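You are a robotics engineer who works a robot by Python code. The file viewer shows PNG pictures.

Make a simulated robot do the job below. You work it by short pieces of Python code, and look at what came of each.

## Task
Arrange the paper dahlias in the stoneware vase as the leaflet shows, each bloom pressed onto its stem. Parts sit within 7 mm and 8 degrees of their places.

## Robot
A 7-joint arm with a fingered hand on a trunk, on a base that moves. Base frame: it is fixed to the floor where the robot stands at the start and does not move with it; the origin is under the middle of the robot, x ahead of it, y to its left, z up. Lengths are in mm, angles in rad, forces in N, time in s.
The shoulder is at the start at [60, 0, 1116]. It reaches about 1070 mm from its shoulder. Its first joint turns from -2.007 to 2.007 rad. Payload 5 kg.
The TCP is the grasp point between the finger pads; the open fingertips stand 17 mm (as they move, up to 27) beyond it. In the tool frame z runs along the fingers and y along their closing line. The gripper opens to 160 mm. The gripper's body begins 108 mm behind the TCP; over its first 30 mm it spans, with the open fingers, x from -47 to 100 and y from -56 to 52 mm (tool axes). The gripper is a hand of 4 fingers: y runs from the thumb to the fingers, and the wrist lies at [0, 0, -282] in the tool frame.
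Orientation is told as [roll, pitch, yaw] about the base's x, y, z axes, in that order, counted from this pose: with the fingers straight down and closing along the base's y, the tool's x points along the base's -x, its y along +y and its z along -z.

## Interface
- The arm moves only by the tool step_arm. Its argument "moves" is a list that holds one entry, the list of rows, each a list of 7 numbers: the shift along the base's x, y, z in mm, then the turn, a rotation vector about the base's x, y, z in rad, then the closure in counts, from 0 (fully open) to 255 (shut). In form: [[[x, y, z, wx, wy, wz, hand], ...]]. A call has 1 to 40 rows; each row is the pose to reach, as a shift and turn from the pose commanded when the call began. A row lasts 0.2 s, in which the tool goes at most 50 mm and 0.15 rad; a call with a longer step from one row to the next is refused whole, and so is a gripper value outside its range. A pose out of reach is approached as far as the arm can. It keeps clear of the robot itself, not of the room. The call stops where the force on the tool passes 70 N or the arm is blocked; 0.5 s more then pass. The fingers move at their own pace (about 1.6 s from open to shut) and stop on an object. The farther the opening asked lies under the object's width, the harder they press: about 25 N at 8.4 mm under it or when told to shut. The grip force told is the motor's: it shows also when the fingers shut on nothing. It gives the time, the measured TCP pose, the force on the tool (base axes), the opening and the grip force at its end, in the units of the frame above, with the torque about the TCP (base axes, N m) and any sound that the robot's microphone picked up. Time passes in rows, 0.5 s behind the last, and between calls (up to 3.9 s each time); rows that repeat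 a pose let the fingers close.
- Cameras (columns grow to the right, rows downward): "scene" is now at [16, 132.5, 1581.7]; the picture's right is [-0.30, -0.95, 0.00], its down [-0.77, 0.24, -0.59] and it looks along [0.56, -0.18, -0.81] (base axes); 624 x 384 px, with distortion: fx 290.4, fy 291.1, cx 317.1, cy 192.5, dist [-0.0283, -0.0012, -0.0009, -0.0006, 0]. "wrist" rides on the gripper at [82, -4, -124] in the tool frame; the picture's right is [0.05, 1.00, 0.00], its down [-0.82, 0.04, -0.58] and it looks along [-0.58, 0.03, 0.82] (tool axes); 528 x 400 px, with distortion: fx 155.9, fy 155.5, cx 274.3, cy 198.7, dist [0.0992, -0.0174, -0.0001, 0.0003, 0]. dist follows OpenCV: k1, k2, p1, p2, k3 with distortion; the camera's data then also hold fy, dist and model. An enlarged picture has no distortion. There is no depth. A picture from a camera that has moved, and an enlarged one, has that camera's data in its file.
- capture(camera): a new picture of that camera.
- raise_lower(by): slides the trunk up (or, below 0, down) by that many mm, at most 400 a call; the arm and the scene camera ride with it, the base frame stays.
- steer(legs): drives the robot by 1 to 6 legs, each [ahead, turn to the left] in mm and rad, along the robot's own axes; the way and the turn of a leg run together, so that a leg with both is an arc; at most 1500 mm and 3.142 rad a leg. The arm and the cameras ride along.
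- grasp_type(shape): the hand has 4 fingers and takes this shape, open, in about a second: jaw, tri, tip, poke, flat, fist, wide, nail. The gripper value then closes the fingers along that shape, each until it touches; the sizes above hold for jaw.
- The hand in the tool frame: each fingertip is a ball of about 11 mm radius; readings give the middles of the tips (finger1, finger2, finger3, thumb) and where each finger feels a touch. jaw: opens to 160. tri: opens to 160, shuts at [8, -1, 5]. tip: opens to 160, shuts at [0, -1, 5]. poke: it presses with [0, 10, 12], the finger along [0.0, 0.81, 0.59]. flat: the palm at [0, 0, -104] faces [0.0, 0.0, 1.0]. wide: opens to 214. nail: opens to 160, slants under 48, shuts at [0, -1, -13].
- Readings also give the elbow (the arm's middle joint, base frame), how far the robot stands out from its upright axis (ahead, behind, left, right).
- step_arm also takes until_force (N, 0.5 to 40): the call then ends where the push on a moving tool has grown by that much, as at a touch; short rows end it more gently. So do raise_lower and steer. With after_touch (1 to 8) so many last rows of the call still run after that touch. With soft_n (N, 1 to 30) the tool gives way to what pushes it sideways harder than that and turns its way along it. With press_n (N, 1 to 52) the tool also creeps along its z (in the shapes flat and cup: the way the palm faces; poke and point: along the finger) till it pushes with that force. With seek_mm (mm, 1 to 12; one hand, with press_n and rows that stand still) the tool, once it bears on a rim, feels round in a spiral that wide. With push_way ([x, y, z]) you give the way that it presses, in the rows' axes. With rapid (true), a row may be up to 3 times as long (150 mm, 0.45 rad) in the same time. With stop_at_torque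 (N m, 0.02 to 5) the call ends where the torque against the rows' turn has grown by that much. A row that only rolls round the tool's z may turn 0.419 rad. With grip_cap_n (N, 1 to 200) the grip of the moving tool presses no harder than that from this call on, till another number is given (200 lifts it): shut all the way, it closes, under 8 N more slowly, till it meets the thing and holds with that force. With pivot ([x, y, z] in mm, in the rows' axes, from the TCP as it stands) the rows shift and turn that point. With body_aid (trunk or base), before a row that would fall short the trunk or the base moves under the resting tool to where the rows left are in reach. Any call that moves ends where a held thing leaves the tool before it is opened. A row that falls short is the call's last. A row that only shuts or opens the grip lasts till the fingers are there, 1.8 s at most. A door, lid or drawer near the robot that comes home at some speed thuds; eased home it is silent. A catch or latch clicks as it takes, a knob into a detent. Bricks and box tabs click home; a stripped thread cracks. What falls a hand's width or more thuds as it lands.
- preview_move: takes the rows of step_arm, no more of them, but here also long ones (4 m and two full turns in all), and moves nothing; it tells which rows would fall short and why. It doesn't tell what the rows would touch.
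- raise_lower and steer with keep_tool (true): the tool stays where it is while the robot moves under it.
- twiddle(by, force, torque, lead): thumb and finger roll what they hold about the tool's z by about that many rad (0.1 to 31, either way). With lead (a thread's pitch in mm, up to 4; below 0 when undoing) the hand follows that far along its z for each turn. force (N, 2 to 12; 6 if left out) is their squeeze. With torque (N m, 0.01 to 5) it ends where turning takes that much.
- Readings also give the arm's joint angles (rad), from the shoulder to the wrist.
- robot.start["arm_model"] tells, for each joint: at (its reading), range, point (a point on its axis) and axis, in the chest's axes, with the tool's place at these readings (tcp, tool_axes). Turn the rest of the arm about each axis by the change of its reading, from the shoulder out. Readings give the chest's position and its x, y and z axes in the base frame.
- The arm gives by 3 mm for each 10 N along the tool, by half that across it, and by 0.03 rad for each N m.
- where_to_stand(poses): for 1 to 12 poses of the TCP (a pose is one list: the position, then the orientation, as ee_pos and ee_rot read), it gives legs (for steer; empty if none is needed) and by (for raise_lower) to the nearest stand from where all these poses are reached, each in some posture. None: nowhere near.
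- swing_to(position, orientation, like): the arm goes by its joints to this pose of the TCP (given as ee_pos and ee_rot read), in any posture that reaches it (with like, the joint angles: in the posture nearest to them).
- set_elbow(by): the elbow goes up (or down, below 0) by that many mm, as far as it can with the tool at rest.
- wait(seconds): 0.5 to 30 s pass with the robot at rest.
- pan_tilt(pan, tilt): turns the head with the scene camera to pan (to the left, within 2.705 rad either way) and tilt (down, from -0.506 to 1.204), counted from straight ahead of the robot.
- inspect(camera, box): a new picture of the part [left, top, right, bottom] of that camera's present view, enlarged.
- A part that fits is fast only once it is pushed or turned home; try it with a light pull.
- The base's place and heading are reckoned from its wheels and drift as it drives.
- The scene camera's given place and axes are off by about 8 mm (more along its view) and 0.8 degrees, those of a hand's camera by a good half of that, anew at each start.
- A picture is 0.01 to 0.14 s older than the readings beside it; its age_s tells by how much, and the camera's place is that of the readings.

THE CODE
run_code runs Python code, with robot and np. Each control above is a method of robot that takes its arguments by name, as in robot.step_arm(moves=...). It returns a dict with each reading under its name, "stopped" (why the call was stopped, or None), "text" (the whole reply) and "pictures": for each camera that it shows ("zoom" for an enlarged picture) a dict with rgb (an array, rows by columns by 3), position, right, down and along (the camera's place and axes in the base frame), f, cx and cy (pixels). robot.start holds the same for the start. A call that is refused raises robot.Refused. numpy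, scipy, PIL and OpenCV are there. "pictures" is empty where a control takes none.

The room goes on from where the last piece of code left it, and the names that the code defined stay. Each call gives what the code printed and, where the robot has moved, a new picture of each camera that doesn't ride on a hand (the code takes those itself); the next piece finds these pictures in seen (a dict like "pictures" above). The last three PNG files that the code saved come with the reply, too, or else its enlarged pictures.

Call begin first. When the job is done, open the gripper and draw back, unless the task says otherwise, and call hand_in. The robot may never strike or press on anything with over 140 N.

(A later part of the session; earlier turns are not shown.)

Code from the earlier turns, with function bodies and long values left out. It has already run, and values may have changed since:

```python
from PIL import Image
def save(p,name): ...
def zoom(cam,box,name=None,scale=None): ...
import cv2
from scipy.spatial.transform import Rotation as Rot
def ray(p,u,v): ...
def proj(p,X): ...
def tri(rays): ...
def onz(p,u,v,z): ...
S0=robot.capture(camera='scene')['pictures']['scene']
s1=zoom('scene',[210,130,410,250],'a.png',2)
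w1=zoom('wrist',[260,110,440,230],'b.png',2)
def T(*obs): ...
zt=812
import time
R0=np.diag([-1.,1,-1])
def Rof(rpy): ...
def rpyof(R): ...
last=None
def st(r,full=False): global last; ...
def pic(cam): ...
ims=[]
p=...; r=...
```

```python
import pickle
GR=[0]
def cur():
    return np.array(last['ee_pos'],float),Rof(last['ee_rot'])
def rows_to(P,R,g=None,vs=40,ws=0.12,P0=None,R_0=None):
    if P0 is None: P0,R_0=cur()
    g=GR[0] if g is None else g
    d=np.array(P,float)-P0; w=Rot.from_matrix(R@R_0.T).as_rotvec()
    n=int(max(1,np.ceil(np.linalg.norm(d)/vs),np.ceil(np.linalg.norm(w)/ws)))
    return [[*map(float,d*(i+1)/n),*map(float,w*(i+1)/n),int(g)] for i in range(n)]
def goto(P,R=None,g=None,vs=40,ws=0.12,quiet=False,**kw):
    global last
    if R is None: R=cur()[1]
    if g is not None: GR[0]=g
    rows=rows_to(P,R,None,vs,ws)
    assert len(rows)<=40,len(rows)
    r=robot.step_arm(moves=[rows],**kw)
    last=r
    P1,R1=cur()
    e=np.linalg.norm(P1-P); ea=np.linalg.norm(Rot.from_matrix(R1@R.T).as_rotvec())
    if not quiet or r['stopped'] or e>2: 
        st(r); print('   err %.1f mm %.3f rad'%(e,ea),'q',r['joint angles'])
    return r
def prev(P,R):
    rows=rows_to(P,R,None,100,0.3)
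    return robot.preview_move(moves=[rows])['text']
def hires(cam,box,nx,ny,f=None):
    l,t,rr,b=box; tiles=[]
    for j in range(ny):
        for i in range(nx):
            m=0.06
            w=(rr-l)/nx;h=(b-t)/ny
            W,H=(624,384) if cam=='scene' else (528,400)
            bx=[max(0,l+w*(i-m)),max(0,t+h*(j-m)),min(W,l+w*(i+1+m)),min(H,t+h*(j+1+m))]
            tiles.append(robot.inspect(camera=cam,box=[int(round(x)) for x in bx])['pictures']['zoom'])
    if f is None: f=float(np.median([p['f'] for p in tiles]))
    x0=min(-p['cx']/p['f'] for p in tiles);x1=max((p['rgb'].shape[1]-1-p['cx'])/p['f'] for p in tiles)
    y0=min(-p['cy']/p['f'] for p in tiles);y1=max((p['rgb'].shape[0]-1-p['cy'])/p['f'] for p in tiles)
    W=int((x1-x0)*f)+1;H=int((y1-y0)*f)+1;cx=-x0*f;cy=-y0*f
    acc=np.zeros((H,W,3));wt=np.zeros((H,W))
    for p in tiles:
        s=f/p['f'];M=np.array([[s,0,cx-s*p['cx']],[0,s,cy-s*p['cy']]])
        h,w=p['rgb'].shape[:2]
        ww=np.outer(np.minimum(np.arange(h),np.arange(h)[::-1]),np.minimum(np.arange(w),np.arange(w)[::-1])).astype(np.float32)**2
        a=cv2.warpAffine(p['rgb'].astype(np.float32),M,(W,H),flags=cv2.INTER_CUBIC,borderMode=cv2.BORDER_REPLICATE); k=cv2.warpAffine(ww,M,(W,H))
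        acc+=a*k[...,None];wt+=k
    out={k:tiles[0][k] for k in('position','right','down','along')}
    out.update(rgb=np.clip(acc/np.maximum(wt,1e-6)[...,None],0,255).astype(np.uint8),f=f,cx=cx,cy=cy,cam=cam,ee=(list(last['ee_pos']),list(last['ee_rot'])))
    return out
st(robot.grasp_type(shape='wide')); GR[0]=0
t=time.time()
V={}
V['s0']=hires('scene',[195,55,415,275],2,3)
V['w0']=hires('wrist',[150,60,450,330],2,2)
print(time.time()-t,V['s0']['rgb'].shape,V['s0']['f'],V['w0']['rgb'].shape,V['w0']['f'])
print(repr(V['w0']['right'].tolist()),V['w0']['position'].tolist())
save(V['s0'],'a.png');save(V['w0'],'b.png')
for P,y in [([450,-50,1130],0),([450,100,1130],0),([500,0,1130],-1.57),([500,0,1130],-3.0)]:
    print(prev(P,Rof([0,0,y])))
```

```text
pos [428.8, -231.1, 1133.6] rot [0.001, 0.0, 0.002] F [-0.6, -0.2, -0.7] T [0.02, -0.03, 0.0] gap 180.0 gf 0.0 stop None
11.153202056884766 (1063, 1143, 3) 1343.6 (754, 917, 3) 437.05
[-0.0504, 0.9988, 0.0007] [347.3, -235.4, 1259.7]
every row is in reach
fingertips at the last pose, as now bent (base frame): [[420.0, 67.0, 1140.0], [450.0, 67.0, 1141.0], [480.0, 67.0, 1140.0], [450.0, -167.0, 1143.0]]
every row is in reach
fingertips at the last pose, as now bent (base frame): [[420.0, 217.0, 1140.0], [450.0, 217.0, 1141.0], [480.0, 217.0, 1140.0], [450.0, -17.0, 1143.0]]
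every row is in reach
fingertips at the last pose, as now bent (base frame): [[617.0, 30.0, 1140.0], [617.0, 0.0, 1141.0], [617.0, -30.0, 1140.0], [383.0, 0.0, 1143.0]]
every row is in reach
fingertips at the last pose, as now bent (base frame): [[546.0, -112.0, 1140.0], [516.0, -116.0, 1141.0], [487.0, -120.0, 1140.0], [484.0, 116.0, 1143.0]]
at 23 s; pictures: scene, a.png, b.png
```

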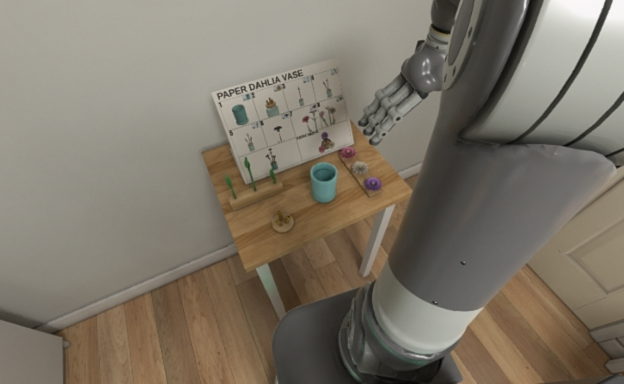

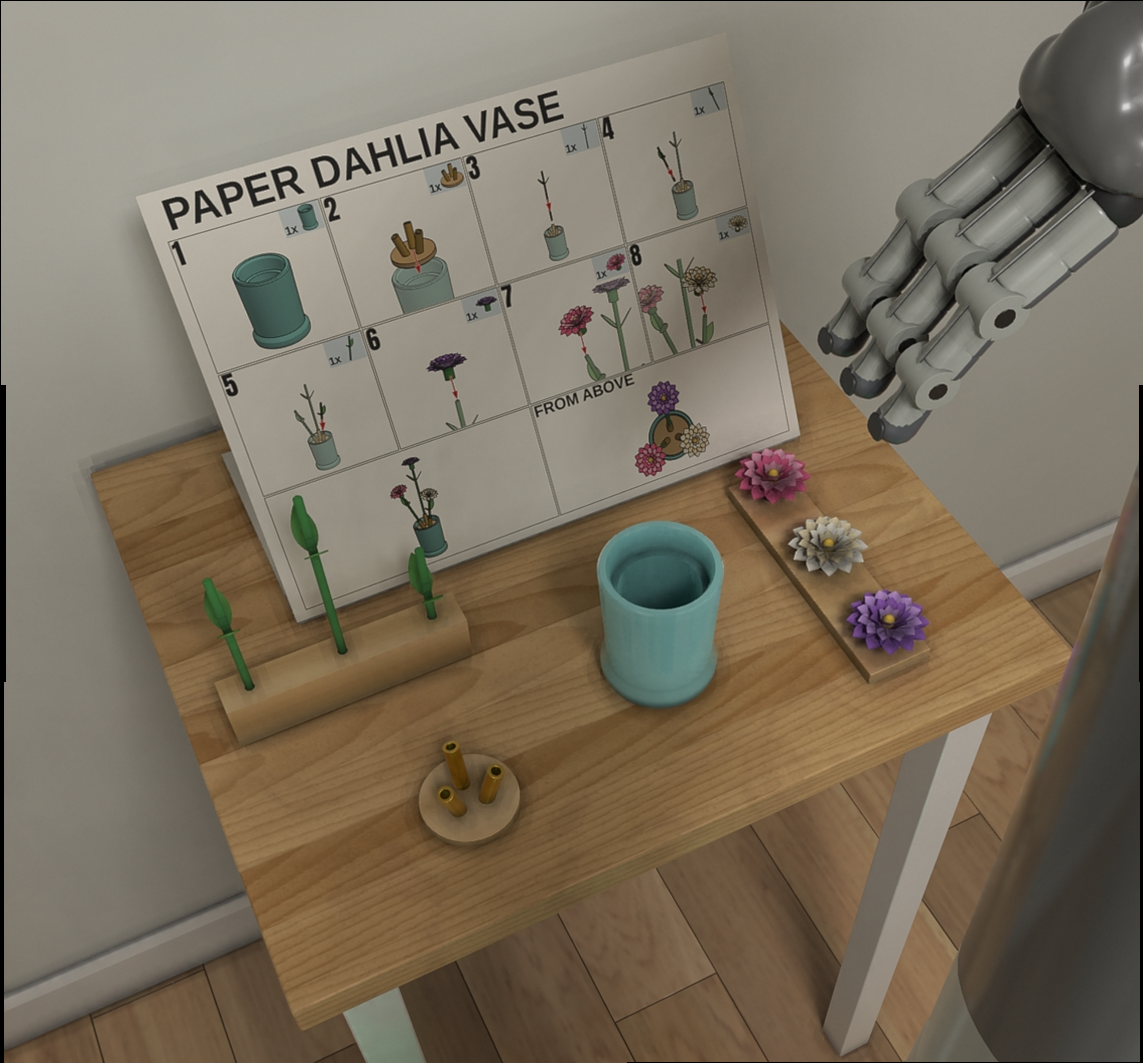

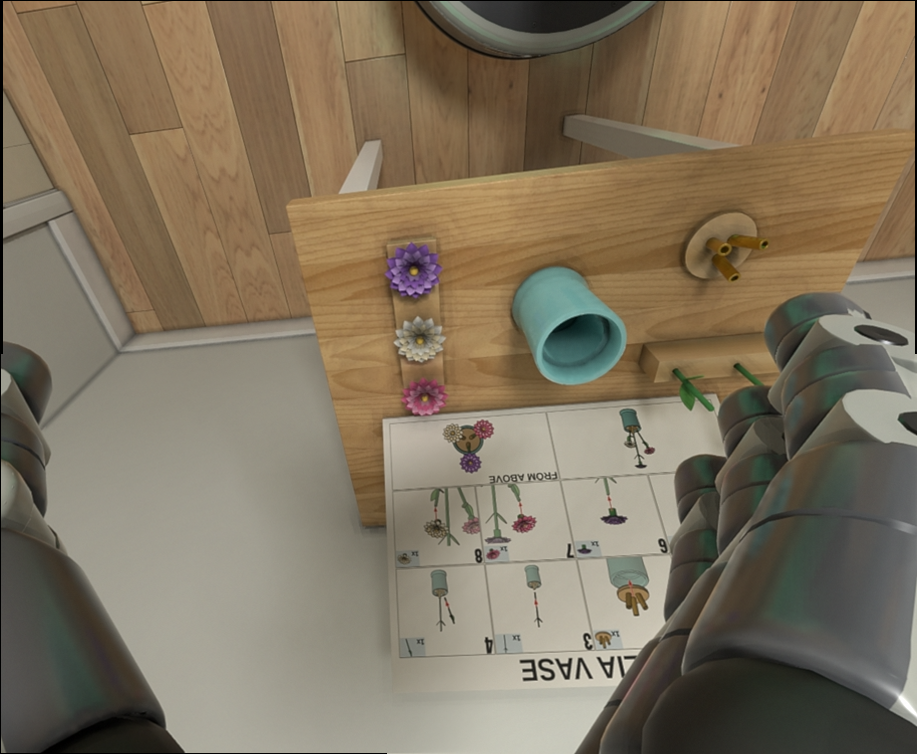

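```python
print('leaflet TR',T((V['s0'],724,33,1),(V['w0'],393,695,1)))
print('short top',T((V['s0'],421,551,1),(V['w0'],710,407,1)))
print('short hole',T((V['s0'],432,616,1),(V['w0'],676,372,1)))
print('long hole',T((V['s0'],342,651,1),(V['w0'],738,366,1)))
def vert(p,u,v,xy):
    o,d=ray(p,u,v); t=((np.array(xy)-o[:2])@d[:2])/(d[:2]@d[:2]); return o+t*d
h=onz(V['s0'],342,651,872);print(h,vert(V['s0'],297,499,h[:2]))
h=onz(V['s0'],249,687,872);print(h,vert(V['s0'],207,582,h[:2]))
def wview(name,box=(130,50,420,330),n=3):
    V[name]=hires('wrist',list(box),n,n); return V[name]
goto([440,-60,1110],Rof([0,0,0])); wview('w1')
goto([420,120,1090],Rof([0,0,0.1])); wview('w2')
save(V['w1'],'a.png');save(V['w2'],'b.png')
```

```text
leaflet TR (array([ 873.4 , -210.1 , 1076.04]), [2.6602265290464655, 2.6602265290467138])
short top (array([596.37,  87.12, 925.44]), [2.700455545967007, 2.7004555459671162])
short hole (array([596.47,  88.17, 860.54]), [1.1701958813013758, 1.1701958813014572])
long hole (array([585.44, 152.11, 860.62]), [1.194034788059198, 1.1940347880590918])
[577.93 152.01 872.  ] [ 577.9   152.74 1017.62]
[567.35 214.59 872.  ] [567.3  214.88 978.28]
pos [439.8, -58.1, 1111.0] rot [-0.005, 0.0, -0.002] F [-0.3, -0.2, 0.0] T [-0.01, -0.05, -0.01] gap 213.3 gf 0.0 stop None
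   err 2.2 mm 0.005 rad q [0.258, -0.087, 0.105, 2.046, -0.393, 1.398, -2.124]
pos [421.8, 117.6, 1088.8] rot [0.008, 0.001, 0.097] F [0.0, 0.0, 0.3] T [-0.01, 0.03, -0.01] gap 213.3 gf 0.0 stop None
   err 3.2 mm 0.009 rad q [0.045, -0.087, 0.339, 2.1, -0.333, 1.326, -1.765]
at 27 s; pictures: scene, a.png, b.png
```

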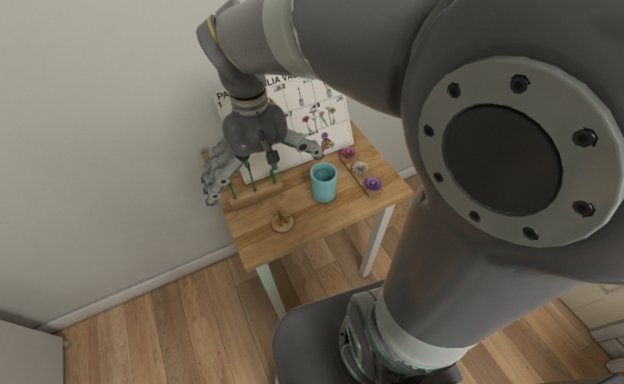

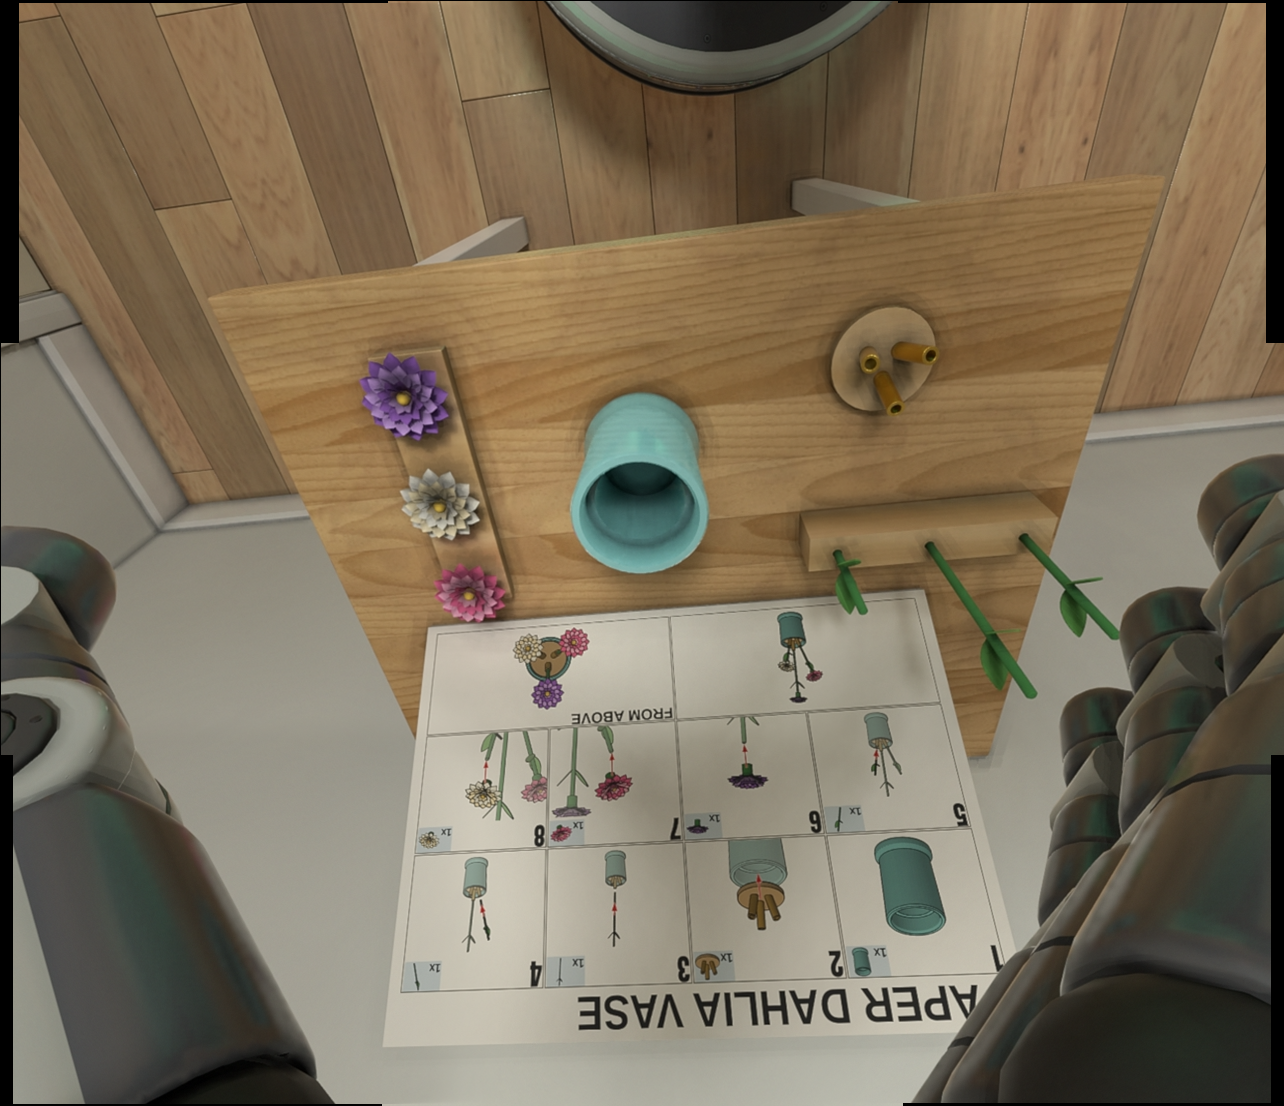

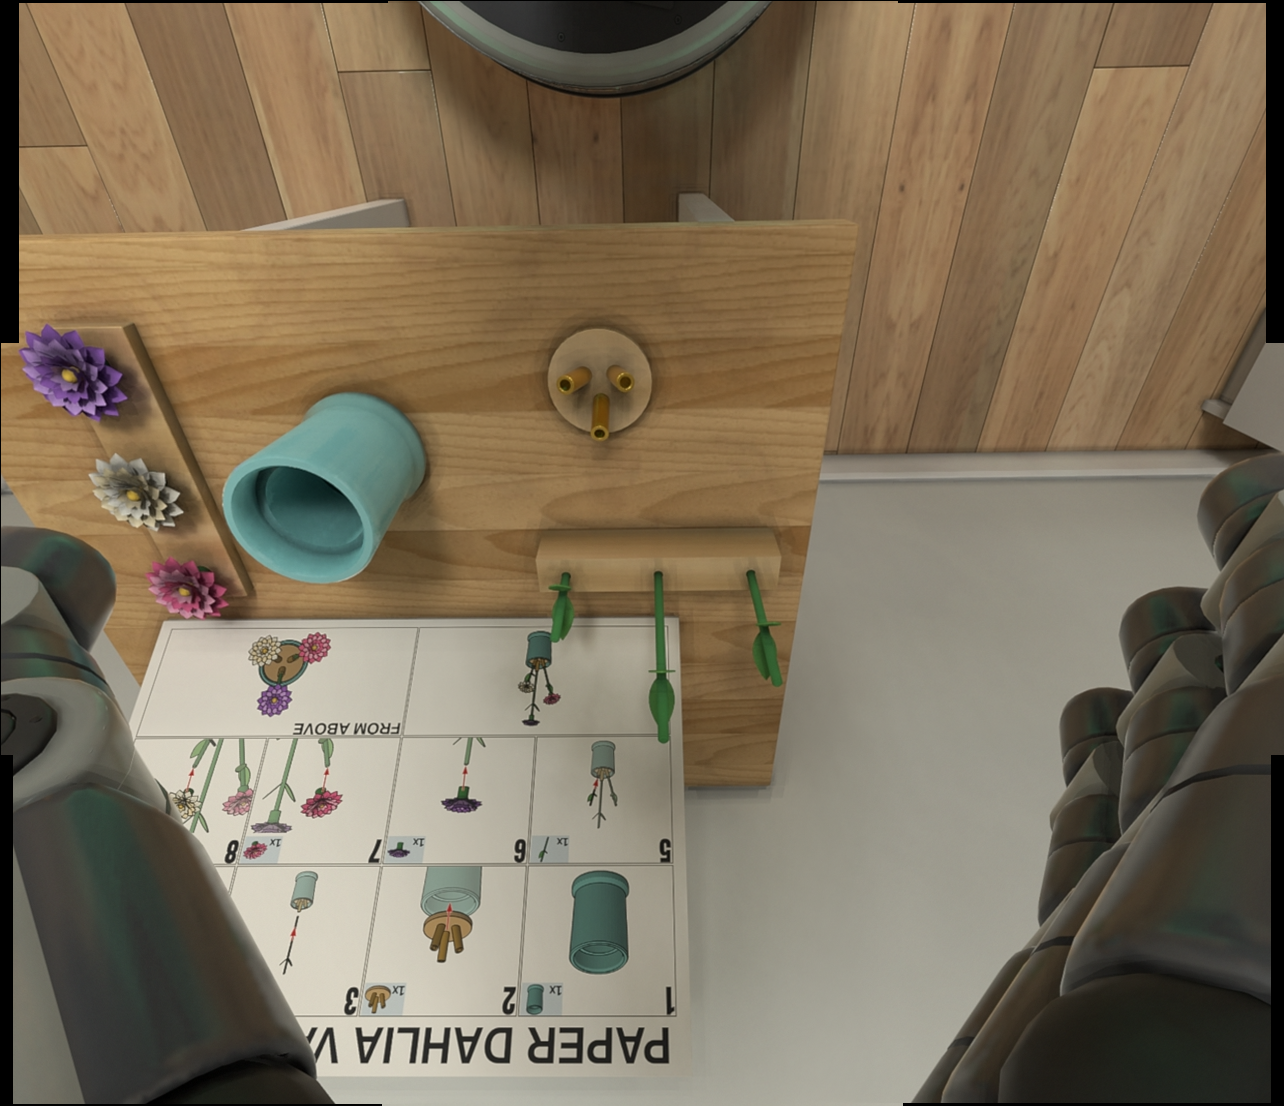

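```python
st(robot.wait(seconds=1))
goto([430,90,960],Rof([0,0,0.15])); st(robot.wait(seconds=0.5)); wview('w3')
goto([430,60,1080],Rof([0,0,0]),quiet=True)
goto([500,20,1090],Rof([0,0,-1.3])); st(robot.wait(seconds=0.5)); wview('w4')
goto([560,-60,1100],Rof([0,0.45,-2.6]) ) if False else None
print(prev([540,-40,1100],Rof([0,0,-2.8])))
save(V['w3'],'a.png');save(V['w4'],'b.png')
```

```text
pos [421.5, 117.6, 1088.9] rot [0.006, 0.003, 0.103] F [0.4, 0.5, 0.1] T [-0.02, 0.0, 0.03] gap 213.3 gf 0.0 stop None
pos [428.0, 88.2, 959.8] rot [-0.005, -0.003, 0.143] F [-0.6, 0.0, 0.7] T [-0.01, 0.01, 0.0] gap 213.3 gf 0.1 stop None
   err 2.7 mm 0.009 rad q [0.059, 0.103, 0.307, 2.276, -0.284, 0.892, -1.665]
pos [428.2, 88.4, 960.0] rot [-0.005, -0.005, 0.143] F [-0.8, 0.1, -0.3] T [-0.01, 0.0, 0.02] gap 213.3 gf 0.1 stop None
pos [433.2, 61.3, 1081.9] rot [0.004, 0.002, 0.007] F [0.0, -0.2, 0.0] T [-0.02, 0.01, 0.02] gap 213.3 gf 0.0 stop None
   err 3.9 mm 0.008 rad q [0.106, -0.08, 0.255, 2.114, -0.337, 1.304, -1.808]
pos [495.7, 21.7, 1086.9] rot [0.002, 0.001, -1.304] F [0.3, 0.0, 0.7] T [0.0, 0.02, 0.0] gap 213.3 gf 0.1 stop None
   err 5.6 mm 0.005 rad q [0.15, 0.063, 0.204, 1.943, -0.389, 1.339, -0.583]
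pos [495.8, 21.8, 1086.8] rot [0.002, -0.001, -1.301] F [0.3, -0.4, -1.0] T [-0.01, 0.0, -0.01] gap 213.3 gf 0.0 stop None
every row is in reach
fingertips at the last pose, as now bent (base frame): [[609.0, -143.0, 1113.0], [581.0, -152.0, 1113.0], [552.0, -162.0, 1112.0], [501.0, 72.0, 1118.0]]
at 34 s; pictures: scene, a.png, b.png
```

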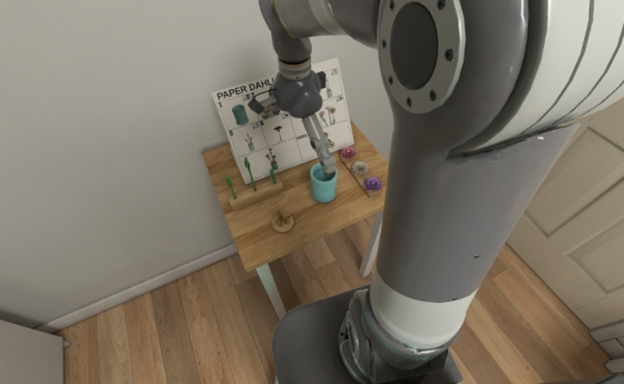

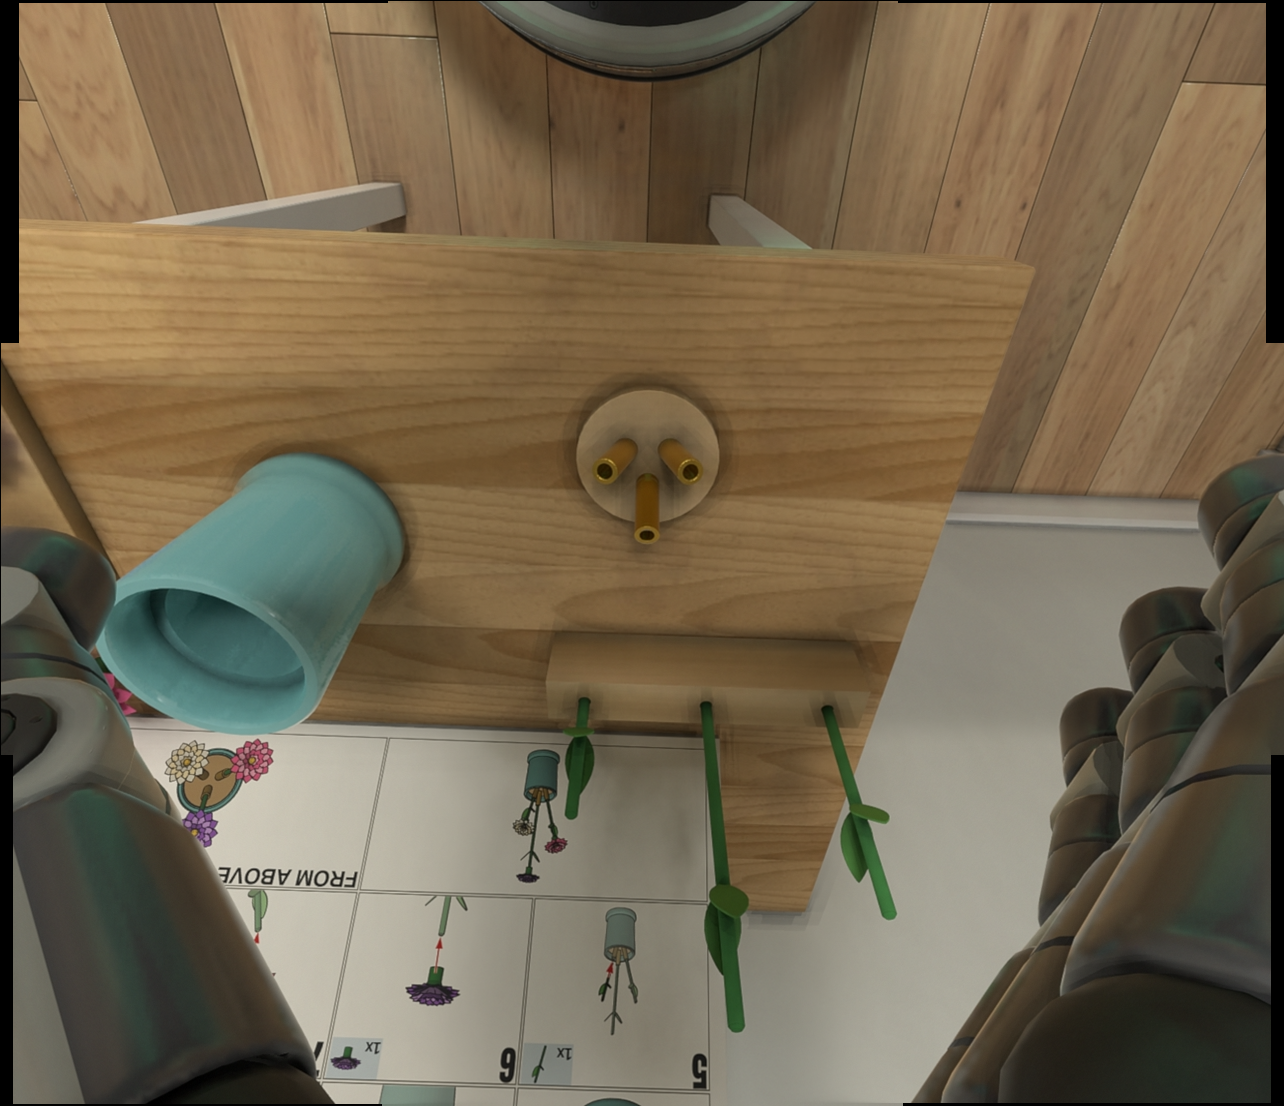

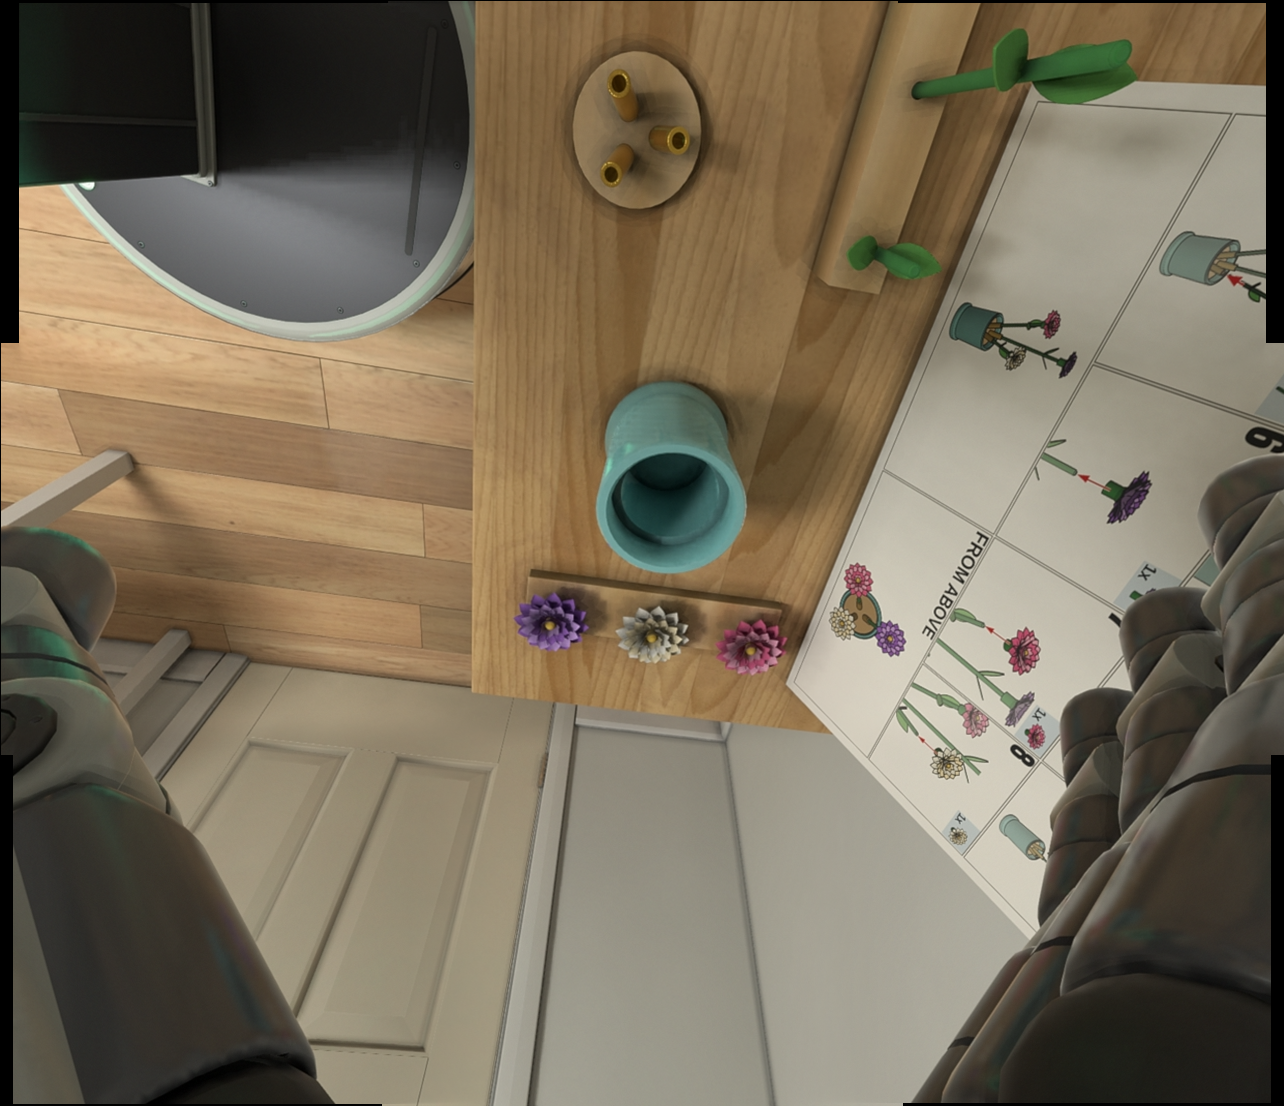

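```python
CMD=[np.array([497.3,20.8,1088.2]),cur()[1]]
def goto(P,R=None,g=None,vs=40,ws=0.12,quiet=False,hold=0,**kw):
    global last
    P=np.array(P,float)
    if R is None: R=CMD[1]
    if g is not None: GR[0]=g
    rows=rows_to(P,R,None,vs,ws,CMD[0],CMD[1]); rows+= [rows[-1]]*hold
    assert len(rows)<=40,len(rows)
    r=robot.step_arm(moves=[rows],**kw)
    last=r
    P1,R1=cur()
    e=P1-P; ea=Rot.from_matrix(R1@R.T).as_rotvec()
    if r['stopped'] or np.linalg.norm(e)>8:
        CMD[0],CMD[1]=P1,R1; print('** CMD reset;',r['stopped'])
    else: CMD[0],CMD[1]=P,R
    if not quiet or r['stopped']:
        st(r); print('   err',e,'mrad',ea*1000,'q',r['joint angles'])
    return r
def prev(P,R):
    rows=rows_to(P,R,None,100,0.3,CMD[0],CMD[1])
    return robot.preview_move(moves=[rows])['text']
goto([500,-20,1100],Rof([0,0,-2.9]),hold=2); wview('w5')
goto([480,-60,1090],Rof([0,0,-4.4]),hold=2); wview('w6')
save(V['w5'],'a.png');save(V['w6'],'b.png')
```

```text
pos [500.9, -19.0, 1100.4] rot [-0.002, 0.001, -2.904] F [0.3, -0.7, -0.8] T [0.03, -0.01, 0.02] gap 213.3 gf 0.0 stop None
   err [0.9 1.  0.4] mrad [ 2.18 -0.5  -4.  ] q [0.14, 0.061, 0.096, 1.911, -0.394, 1.381, 0.899]
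pos [480.1, -60.4, 1090.9] rot [-0.009, 0.001, 1.877] F [-0.4, -0.9, -0.1] T [0.03, 0.01, -0.05] gap 213.3 gf 0.1 stop None
   err [ 0.1 -0.4  0.9] mrad [ 1.79 -8.88 -6.18] q [0.15, 0.021, 0.005, 1.983, -0.372, 1.333, 2.314]
at 40 s; pictures: scene, a.png, b.png
```

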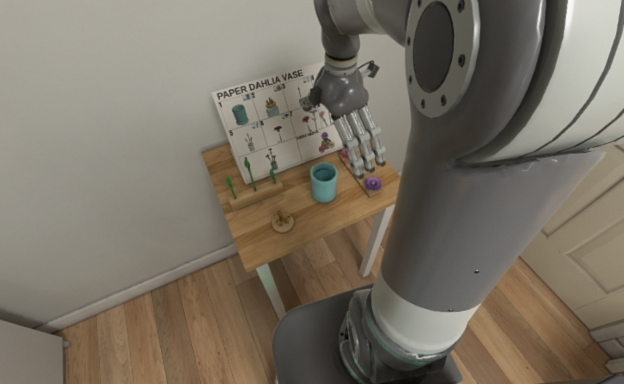

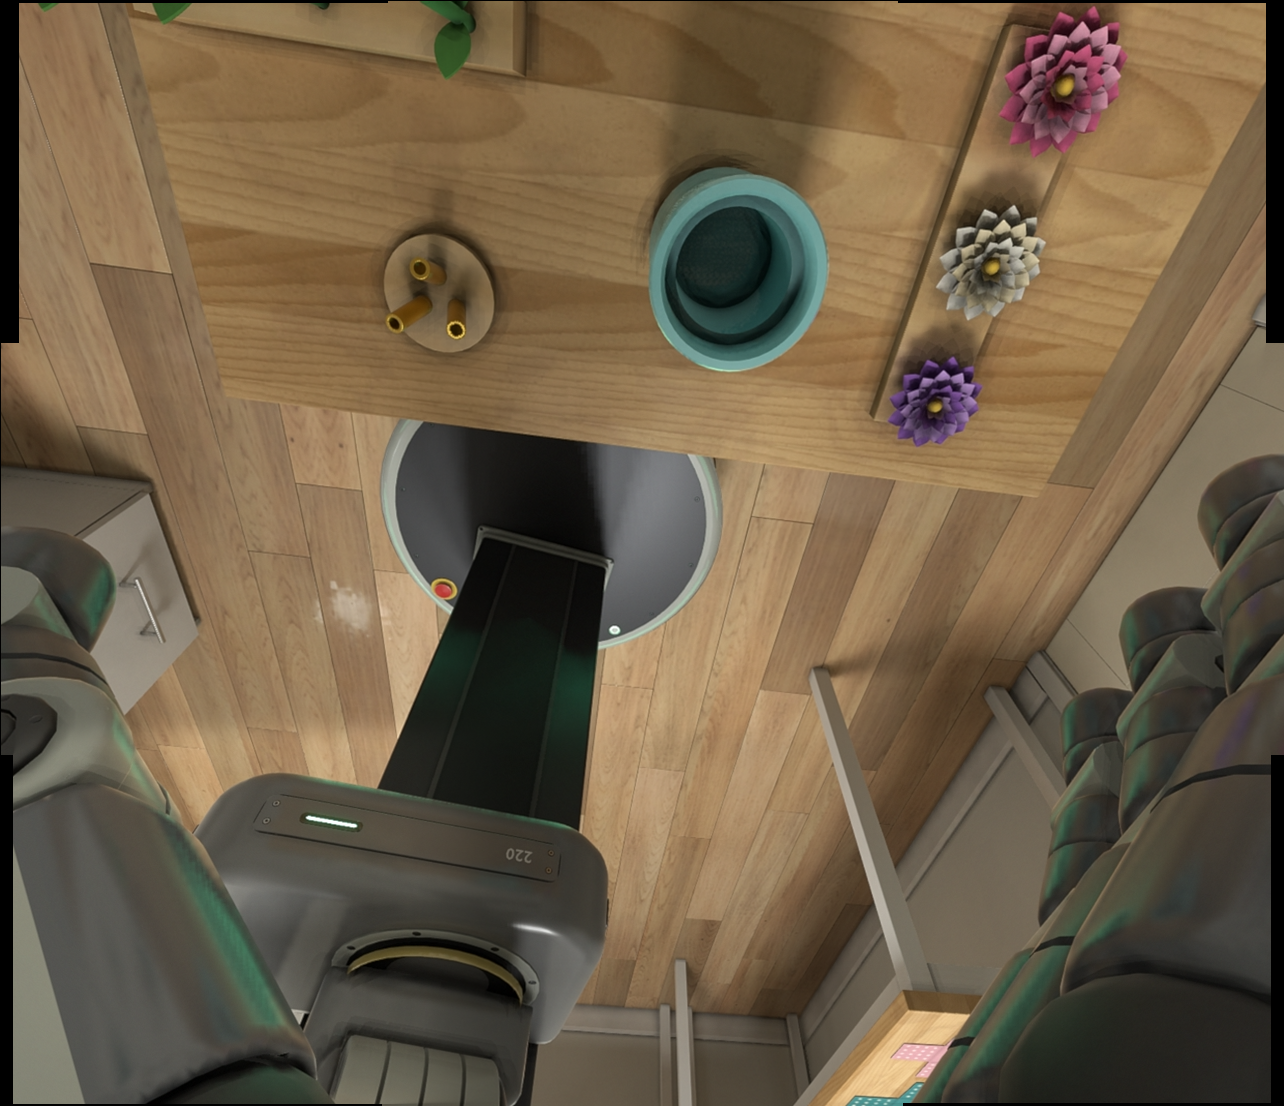

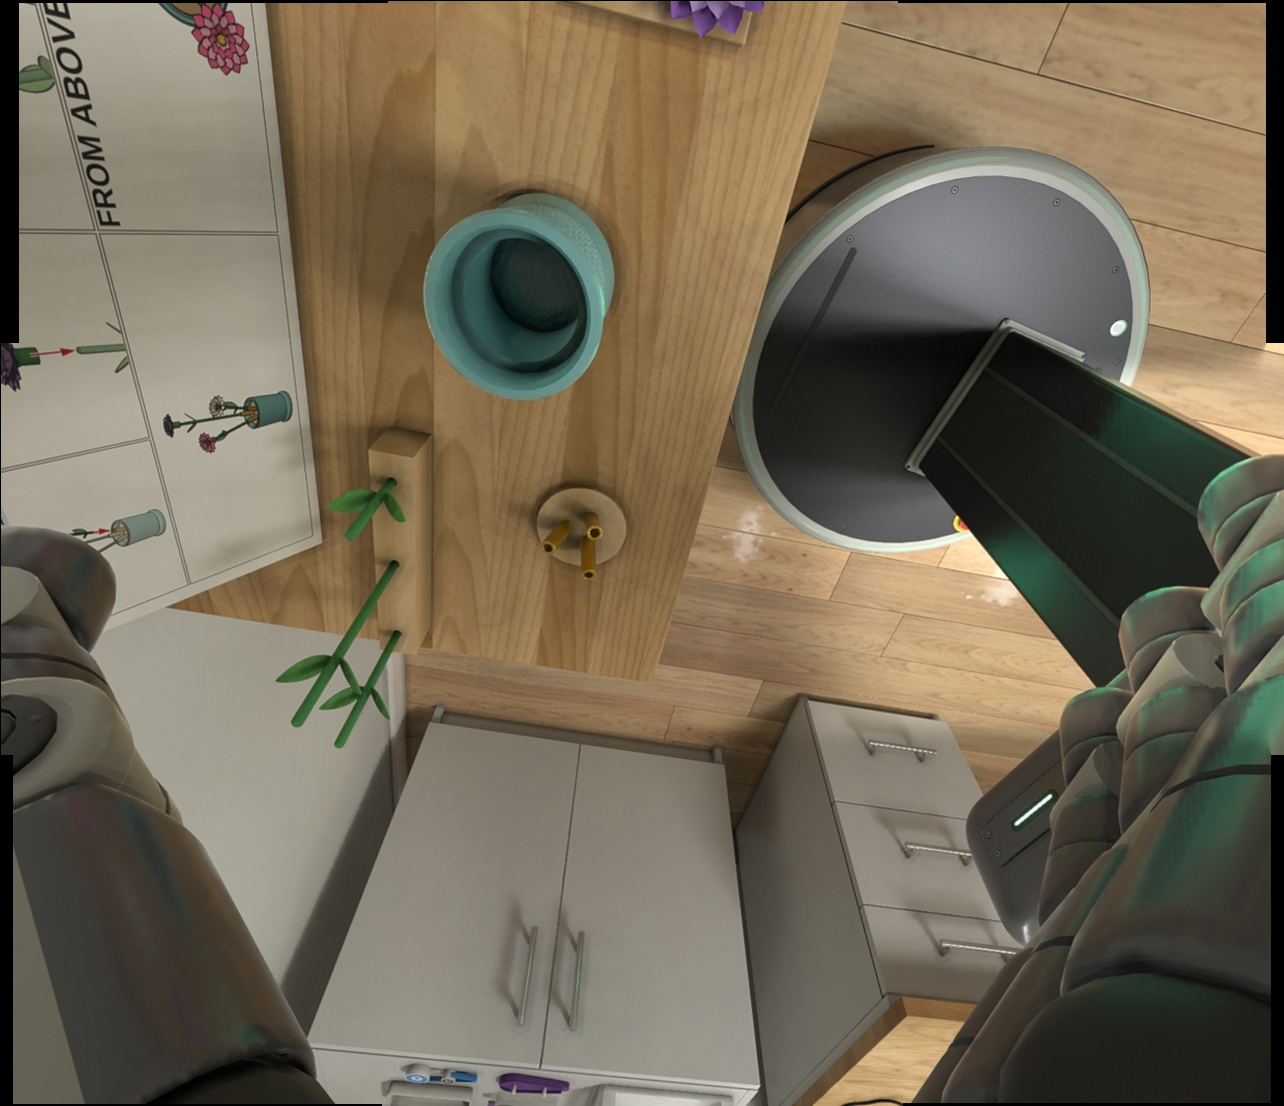

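```python
man={'purple':dict(s0=(888,619),w0=(414,271),w1=(403,398),w2=(68,375),w4=(549,625),w5=(935,407)),
'white':dict(s0=(829,543),w0=(420,341),w1=(439,507),w2=(134,495),w4=(651,638),w5=(992,268)),
'pink':dict(s0=(773,473),w0=(424,398),w1=(469,596),w2=(184,592),w4=(750,651),w5=(1065,86)),
'tL':dict(s0=(451,746),w0=(733,276),w1=(895,408),w2=(599,433),w3=(647,535),w4=(677,140),w5=(419,268),w6=(548,547)),
'tM':dict(s0=(445,794),w0=(764,244),w1=(931,354),w2=(625,382),w3=(691,470),w4=(619,83),w5=(394,323),w6=(588,574)),
'tS':dict(s0=(496,770),w0=(723,249),w1=(870,363),w2=(565,383),w3=(605,470),w4=(611,174),w5=(456,330),w6=(594,533)),
'lfBR':dict(s0=(800,436),w0=(383,419),w1=(428,628),w2=(163,622),w4=(786,684)),
'lfBL':dict(s0=(298,622),w1=(924,590),w2=(679,618),w4=(1030,84),w6=(322,543)),
'lfTR':dict(s0=(724,33),w1=(383,1046)),
'lfmid':dict(s0=(559,514),w0=(546,412),w1=(669,617),w2=(417,628),w3=(387,738),w4=(884,471),w6=(278,233)),
'tabFL':dict(w1=(1163,178),w2=(858,224),w3=(1034,268),w5=(226,398),w6=(653,682)),
'tabFR':dict(w0=(288,206),w1=(208,299),w4=(472,693),w5=(1038,495))}
CAL={'wrist':np.zeros(7),'scene':np.zeros(7)}
DV={}
def axes(p): return np.stack([p['right'],p['down'],p['along']],1).astype(float)
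def orth(A):
    U,_,Vt=np.linalg.svd(A);return U@Vt
def corr(p,c=None,dv=None):
    c=CAL[p['cam']] if c is None else c
    A=orth(axes(p));q=dict(p)
    pos=np.array(p['position'],float)+A@c[:3];A=A@Rot.from_rotvec(c[3:6]*1e-3).as_matrix()
    if dv is not None:
        # pose noise, about the TCP for the wrist camera
        Q=Rot.from_rotvec(dv[3:]*1e-3).as_matrix();o=np.array(p['ee'][0]) if p['cam']=='wrist' else pos
        pos=o+Q@(pos-o)+dv[:3];A=Q@A
    q.update(position=pos,right=A[:,0],down=A[:,1],along=A[:,2],f=p['f']*(1+c[6]*1e-3));return q
def C(n): return corr(V[n],None,DV.get(n))
from scipy.sparse import lil_matrix
def BA(pts,sp=0.5,sr=2.0,spx=0.7,fixcal=False,verbose=True):
    names=sorted({v for o in pts.values() for v in o}); keys=list(pts)
    X0=np.array([tri([ray(C(v),*uv) for v,uv in pts[k].items()])[0] for k in keys])
    ob={v:([i for i,k in enumerate(keys) if v in pts[k]],np.array([pts[k][v] for k in keys if v in pts[k]],float)) for v in names}
    x0=np.concatenate([CAL['wrist'],CAL['scene']]+[DV.get(v,np.zeros(6)) for v in names]+[X0.ravel()])
    nv=len(names);o=14+6*nv
    def res(x):
        X=x[o:].reshape(-1,3);out=[]
        for j,v in enumerate(names):
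            c=x[:7] if V[v]['cam']=='wrist' else x[7:14]
            q=corr(V[v],c,x[14+6*j:20+6*j]);e=(proj(q,X[ob[v][0]])-ob[v][1])/spx
            n=np.linalg.norm(e,axis=1,keepdims=True);e=e/(1+(n/2)**2)**.25
            out.append(e.ravel())
        out.append(x[:14]/np.array([4,4,4,8,8,8,5,8,8,8,14,14,14,5.]))
        for j,v in enumerate(names):
            s=np.array([sp]*3+[sr]*3) if V[v]['cam']=='wrist' else np.array([.5]*3+[.7]*3)
            out.append(x[14+6*j:20+6*j]/s)
        return np.concatenate(out)
    m=len(res(x0));S=lil_matrix((m,len(x0)));i=0
    for j,v in enumerate(names):
        for k in ob[v][0]:
            S[i:i+2,(0 if V[v]['cam']=='wrist' else 7):(7 if V[v]['cam']=='wrist' else 14)]=1;S[i:i+2,14+6*j:20+6*j]=1;S[i:i+2,o+3*k:o+3*k+3]=1;i+=2
    for k in range(o):S[i+k,k]=1
    from scipy.optimize._numdiff import approx_derivative,group_columns
    from scipy.sparse.linalg import spsolve
    import scipy.sparse as sps
    S=S.tocsr();grp=group_columns(S);x=x0.copy();lam=1e-6
    for it in range(25):
        r=res(x);J=approx_derivative(res,x,method='2-point',abs_step=1e-4,sparsity=(S,grp))
        H=(J.T@J).tocsc();g=J.T@r
        for _ in range(8):
            dx=-spsolve(H+lam*sps.eye(len(x)),g)
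            if (res(x+dx)**2).sum()<(r**2).sum(): lam/=5;break
            lam=max(lam*20,1e-3)
        x=x+dx
        if np.abs(dx[:o]).max()<2e-3:break
    CAL['wrist'],CAL['scene']=x[:7].copy(),x[7:14].copy()
    for j,v in enumerate(names):DV[v]=x[14+6*j:20+6*j].copy()
    X=x[o:].reshape(-1,3)
    if verbose:
        print('wrist',CAL['wrist'],'scene',CAL['scene'])
        sd=np.sqrt(np.diag(np.linalg.inv(H.toarray())))[:14];print('sd',sd)
        for v in names:
            e=np.linalg.norm(proj(C(v),X[ob[v][0]])-ob[v][1],axis=1);print(v,DV[v],len(e),'med px %.2f'%np.median(e))
    return dict(zip(keys,X))
PX=BA(man)
for k,v in PX.items():print(k,v)
```

```text
wrist [ 2.43  2.23 -0.94  3.61 -5.03 -8.51  2.84] scene [ 3.52 11.09  1.44  3.05 -6.13  0.67  1.74]
sd [0.59 2.25 3.06 1.86 1.86 2.37 2.7  2.95 3.66 4.76 3.5  3.28 2.57 4.37]
s0 [-0.03 -0.   -0.03  0.01 -0.01  0.01] 10 med px 0.53
w0 [ 0.06  0.03  0.3   0.6  -0.6   0.55] 9 med px 0.62
w1 [-0.03 -0.23 -0.24 -0.95  1.51  0.29] 12 med px 0.39
w2 [ 0.44  0.13 -0.35  0.41 -1.22 -0.56] 10 med px 0.94
w3 [-0.25  0.15  0.31 -0.29 -0.89  0.98] 5 med px 0.49
w4 [-0.11  0.15  0.14  1.6   0.52  0.12] 10 med px 0.53
w5 [-0.11 -0.03 -0.23 -0.1   0.85 -0.85] 8 med px 0.36
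w6 [ 0.02 -0.19  0.1  -0.6  -0.18 -0.33] 6 med px 0.49
purple [ 501.76 -207.23  846.47]
white [ 578.93 -194.63  845.98]
pink [ 656.19 -181.9   845.89]
tL [488.76 103.15 850.3 ]
tM [455.62 114.73 849.7 ]
tS [462.42  80.15 850.1 ]
lfBR [ 715.99 -230.06  815.55]
lfBL [646.93 182.24 818.26]
lfTR [ 868.25 -207.26 1072.54]
lfmid [685.12 -22.94 822.88]
tabFL [361.23 232.01 810.53]
tabFR [ 457.89 -335.6   809.19]
at 40 s; pictures: none, as the robot has not moved
```

```python
def RT(tilt_dir,tilt,yaw):
    # tool z points down and leans so that -z (the hand's back) leans toward azimuth tilt_dir
    ax=np.array([-np.sin(tilt_dir),np.cos(tilt_dir),0])
    return Rot.from_rotvec(ax*tilt).as_matrix()@Rof([0,0,yaw])
def path(*wps,**kw):
    for w in wps[:-1]: goto(*w,quiet=True)
    return goto(*wps[-1],hold=2,**kw)
R=RT(-np.pi/2,0.6,-4.6); print(prev([500,-120,1050],R))
path(([500,-120,1050],R)); wview('w7')
goto([480,-60,1100],Rof([0,0,-3.0]),quiet=True)
goto([480,-20,1100],Rof([0,0,-1.5]),quiet=True)
R=RT(np.pi/2,0.55,-1.45); print(prev([470,60,1060],R))
path(([470,60,1060],R)); wview('w8')
save(V['w7'],'a.png');save(V['w8'],'b.png')
```

```text
every row is in reach
fingertips at the last pose, as now bent (base frame): [[385.0, -162.0, 1036.0], [383.0, -137.0, 1053.0], [379.0, -112.0, 1069.0], [619.0, -118.0, 1071.0]]
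pos [501.4, -120.8, 1050.9] rot [-0.079, -0.599, 1.708] F [0.3, 1.1, 0.5] T [0.01, -0.02, -0.01] gap 213.3 gf 0.1 stop None
   err [ 1.4 -0.8  0.9] mrad [ 3.55 -1.53 -0.07] q [0.522, 0.354, -0.058, 1.796, 0.03, 1.653, 1.749]
every row is in reach
fingertips at the last pose, as now bent (base frame): [[585.0, 104.0, 1047.0], [587.0, 78.0, 1063.0], [591.0, 52.0, 1078.0], [351.0, 57.0, 1082.0]]
pos [471.2, 60.8, 1058.7] rot [-0.079, -0.541, -1.434] F [-0.9, 0.4, -0.2] T [0.01, 0.02, -0.03] gap 213.3 gf 0.1 stop None
   err [ 1.2  0.8 -1.3] mrad [ 3.87  5.08 -7.35] q [-0.023, 0.218, 0.496, 1.972, -1.058, 1.59, 0.183]
at 50 s; pictures: scene, a.png, b.png
```

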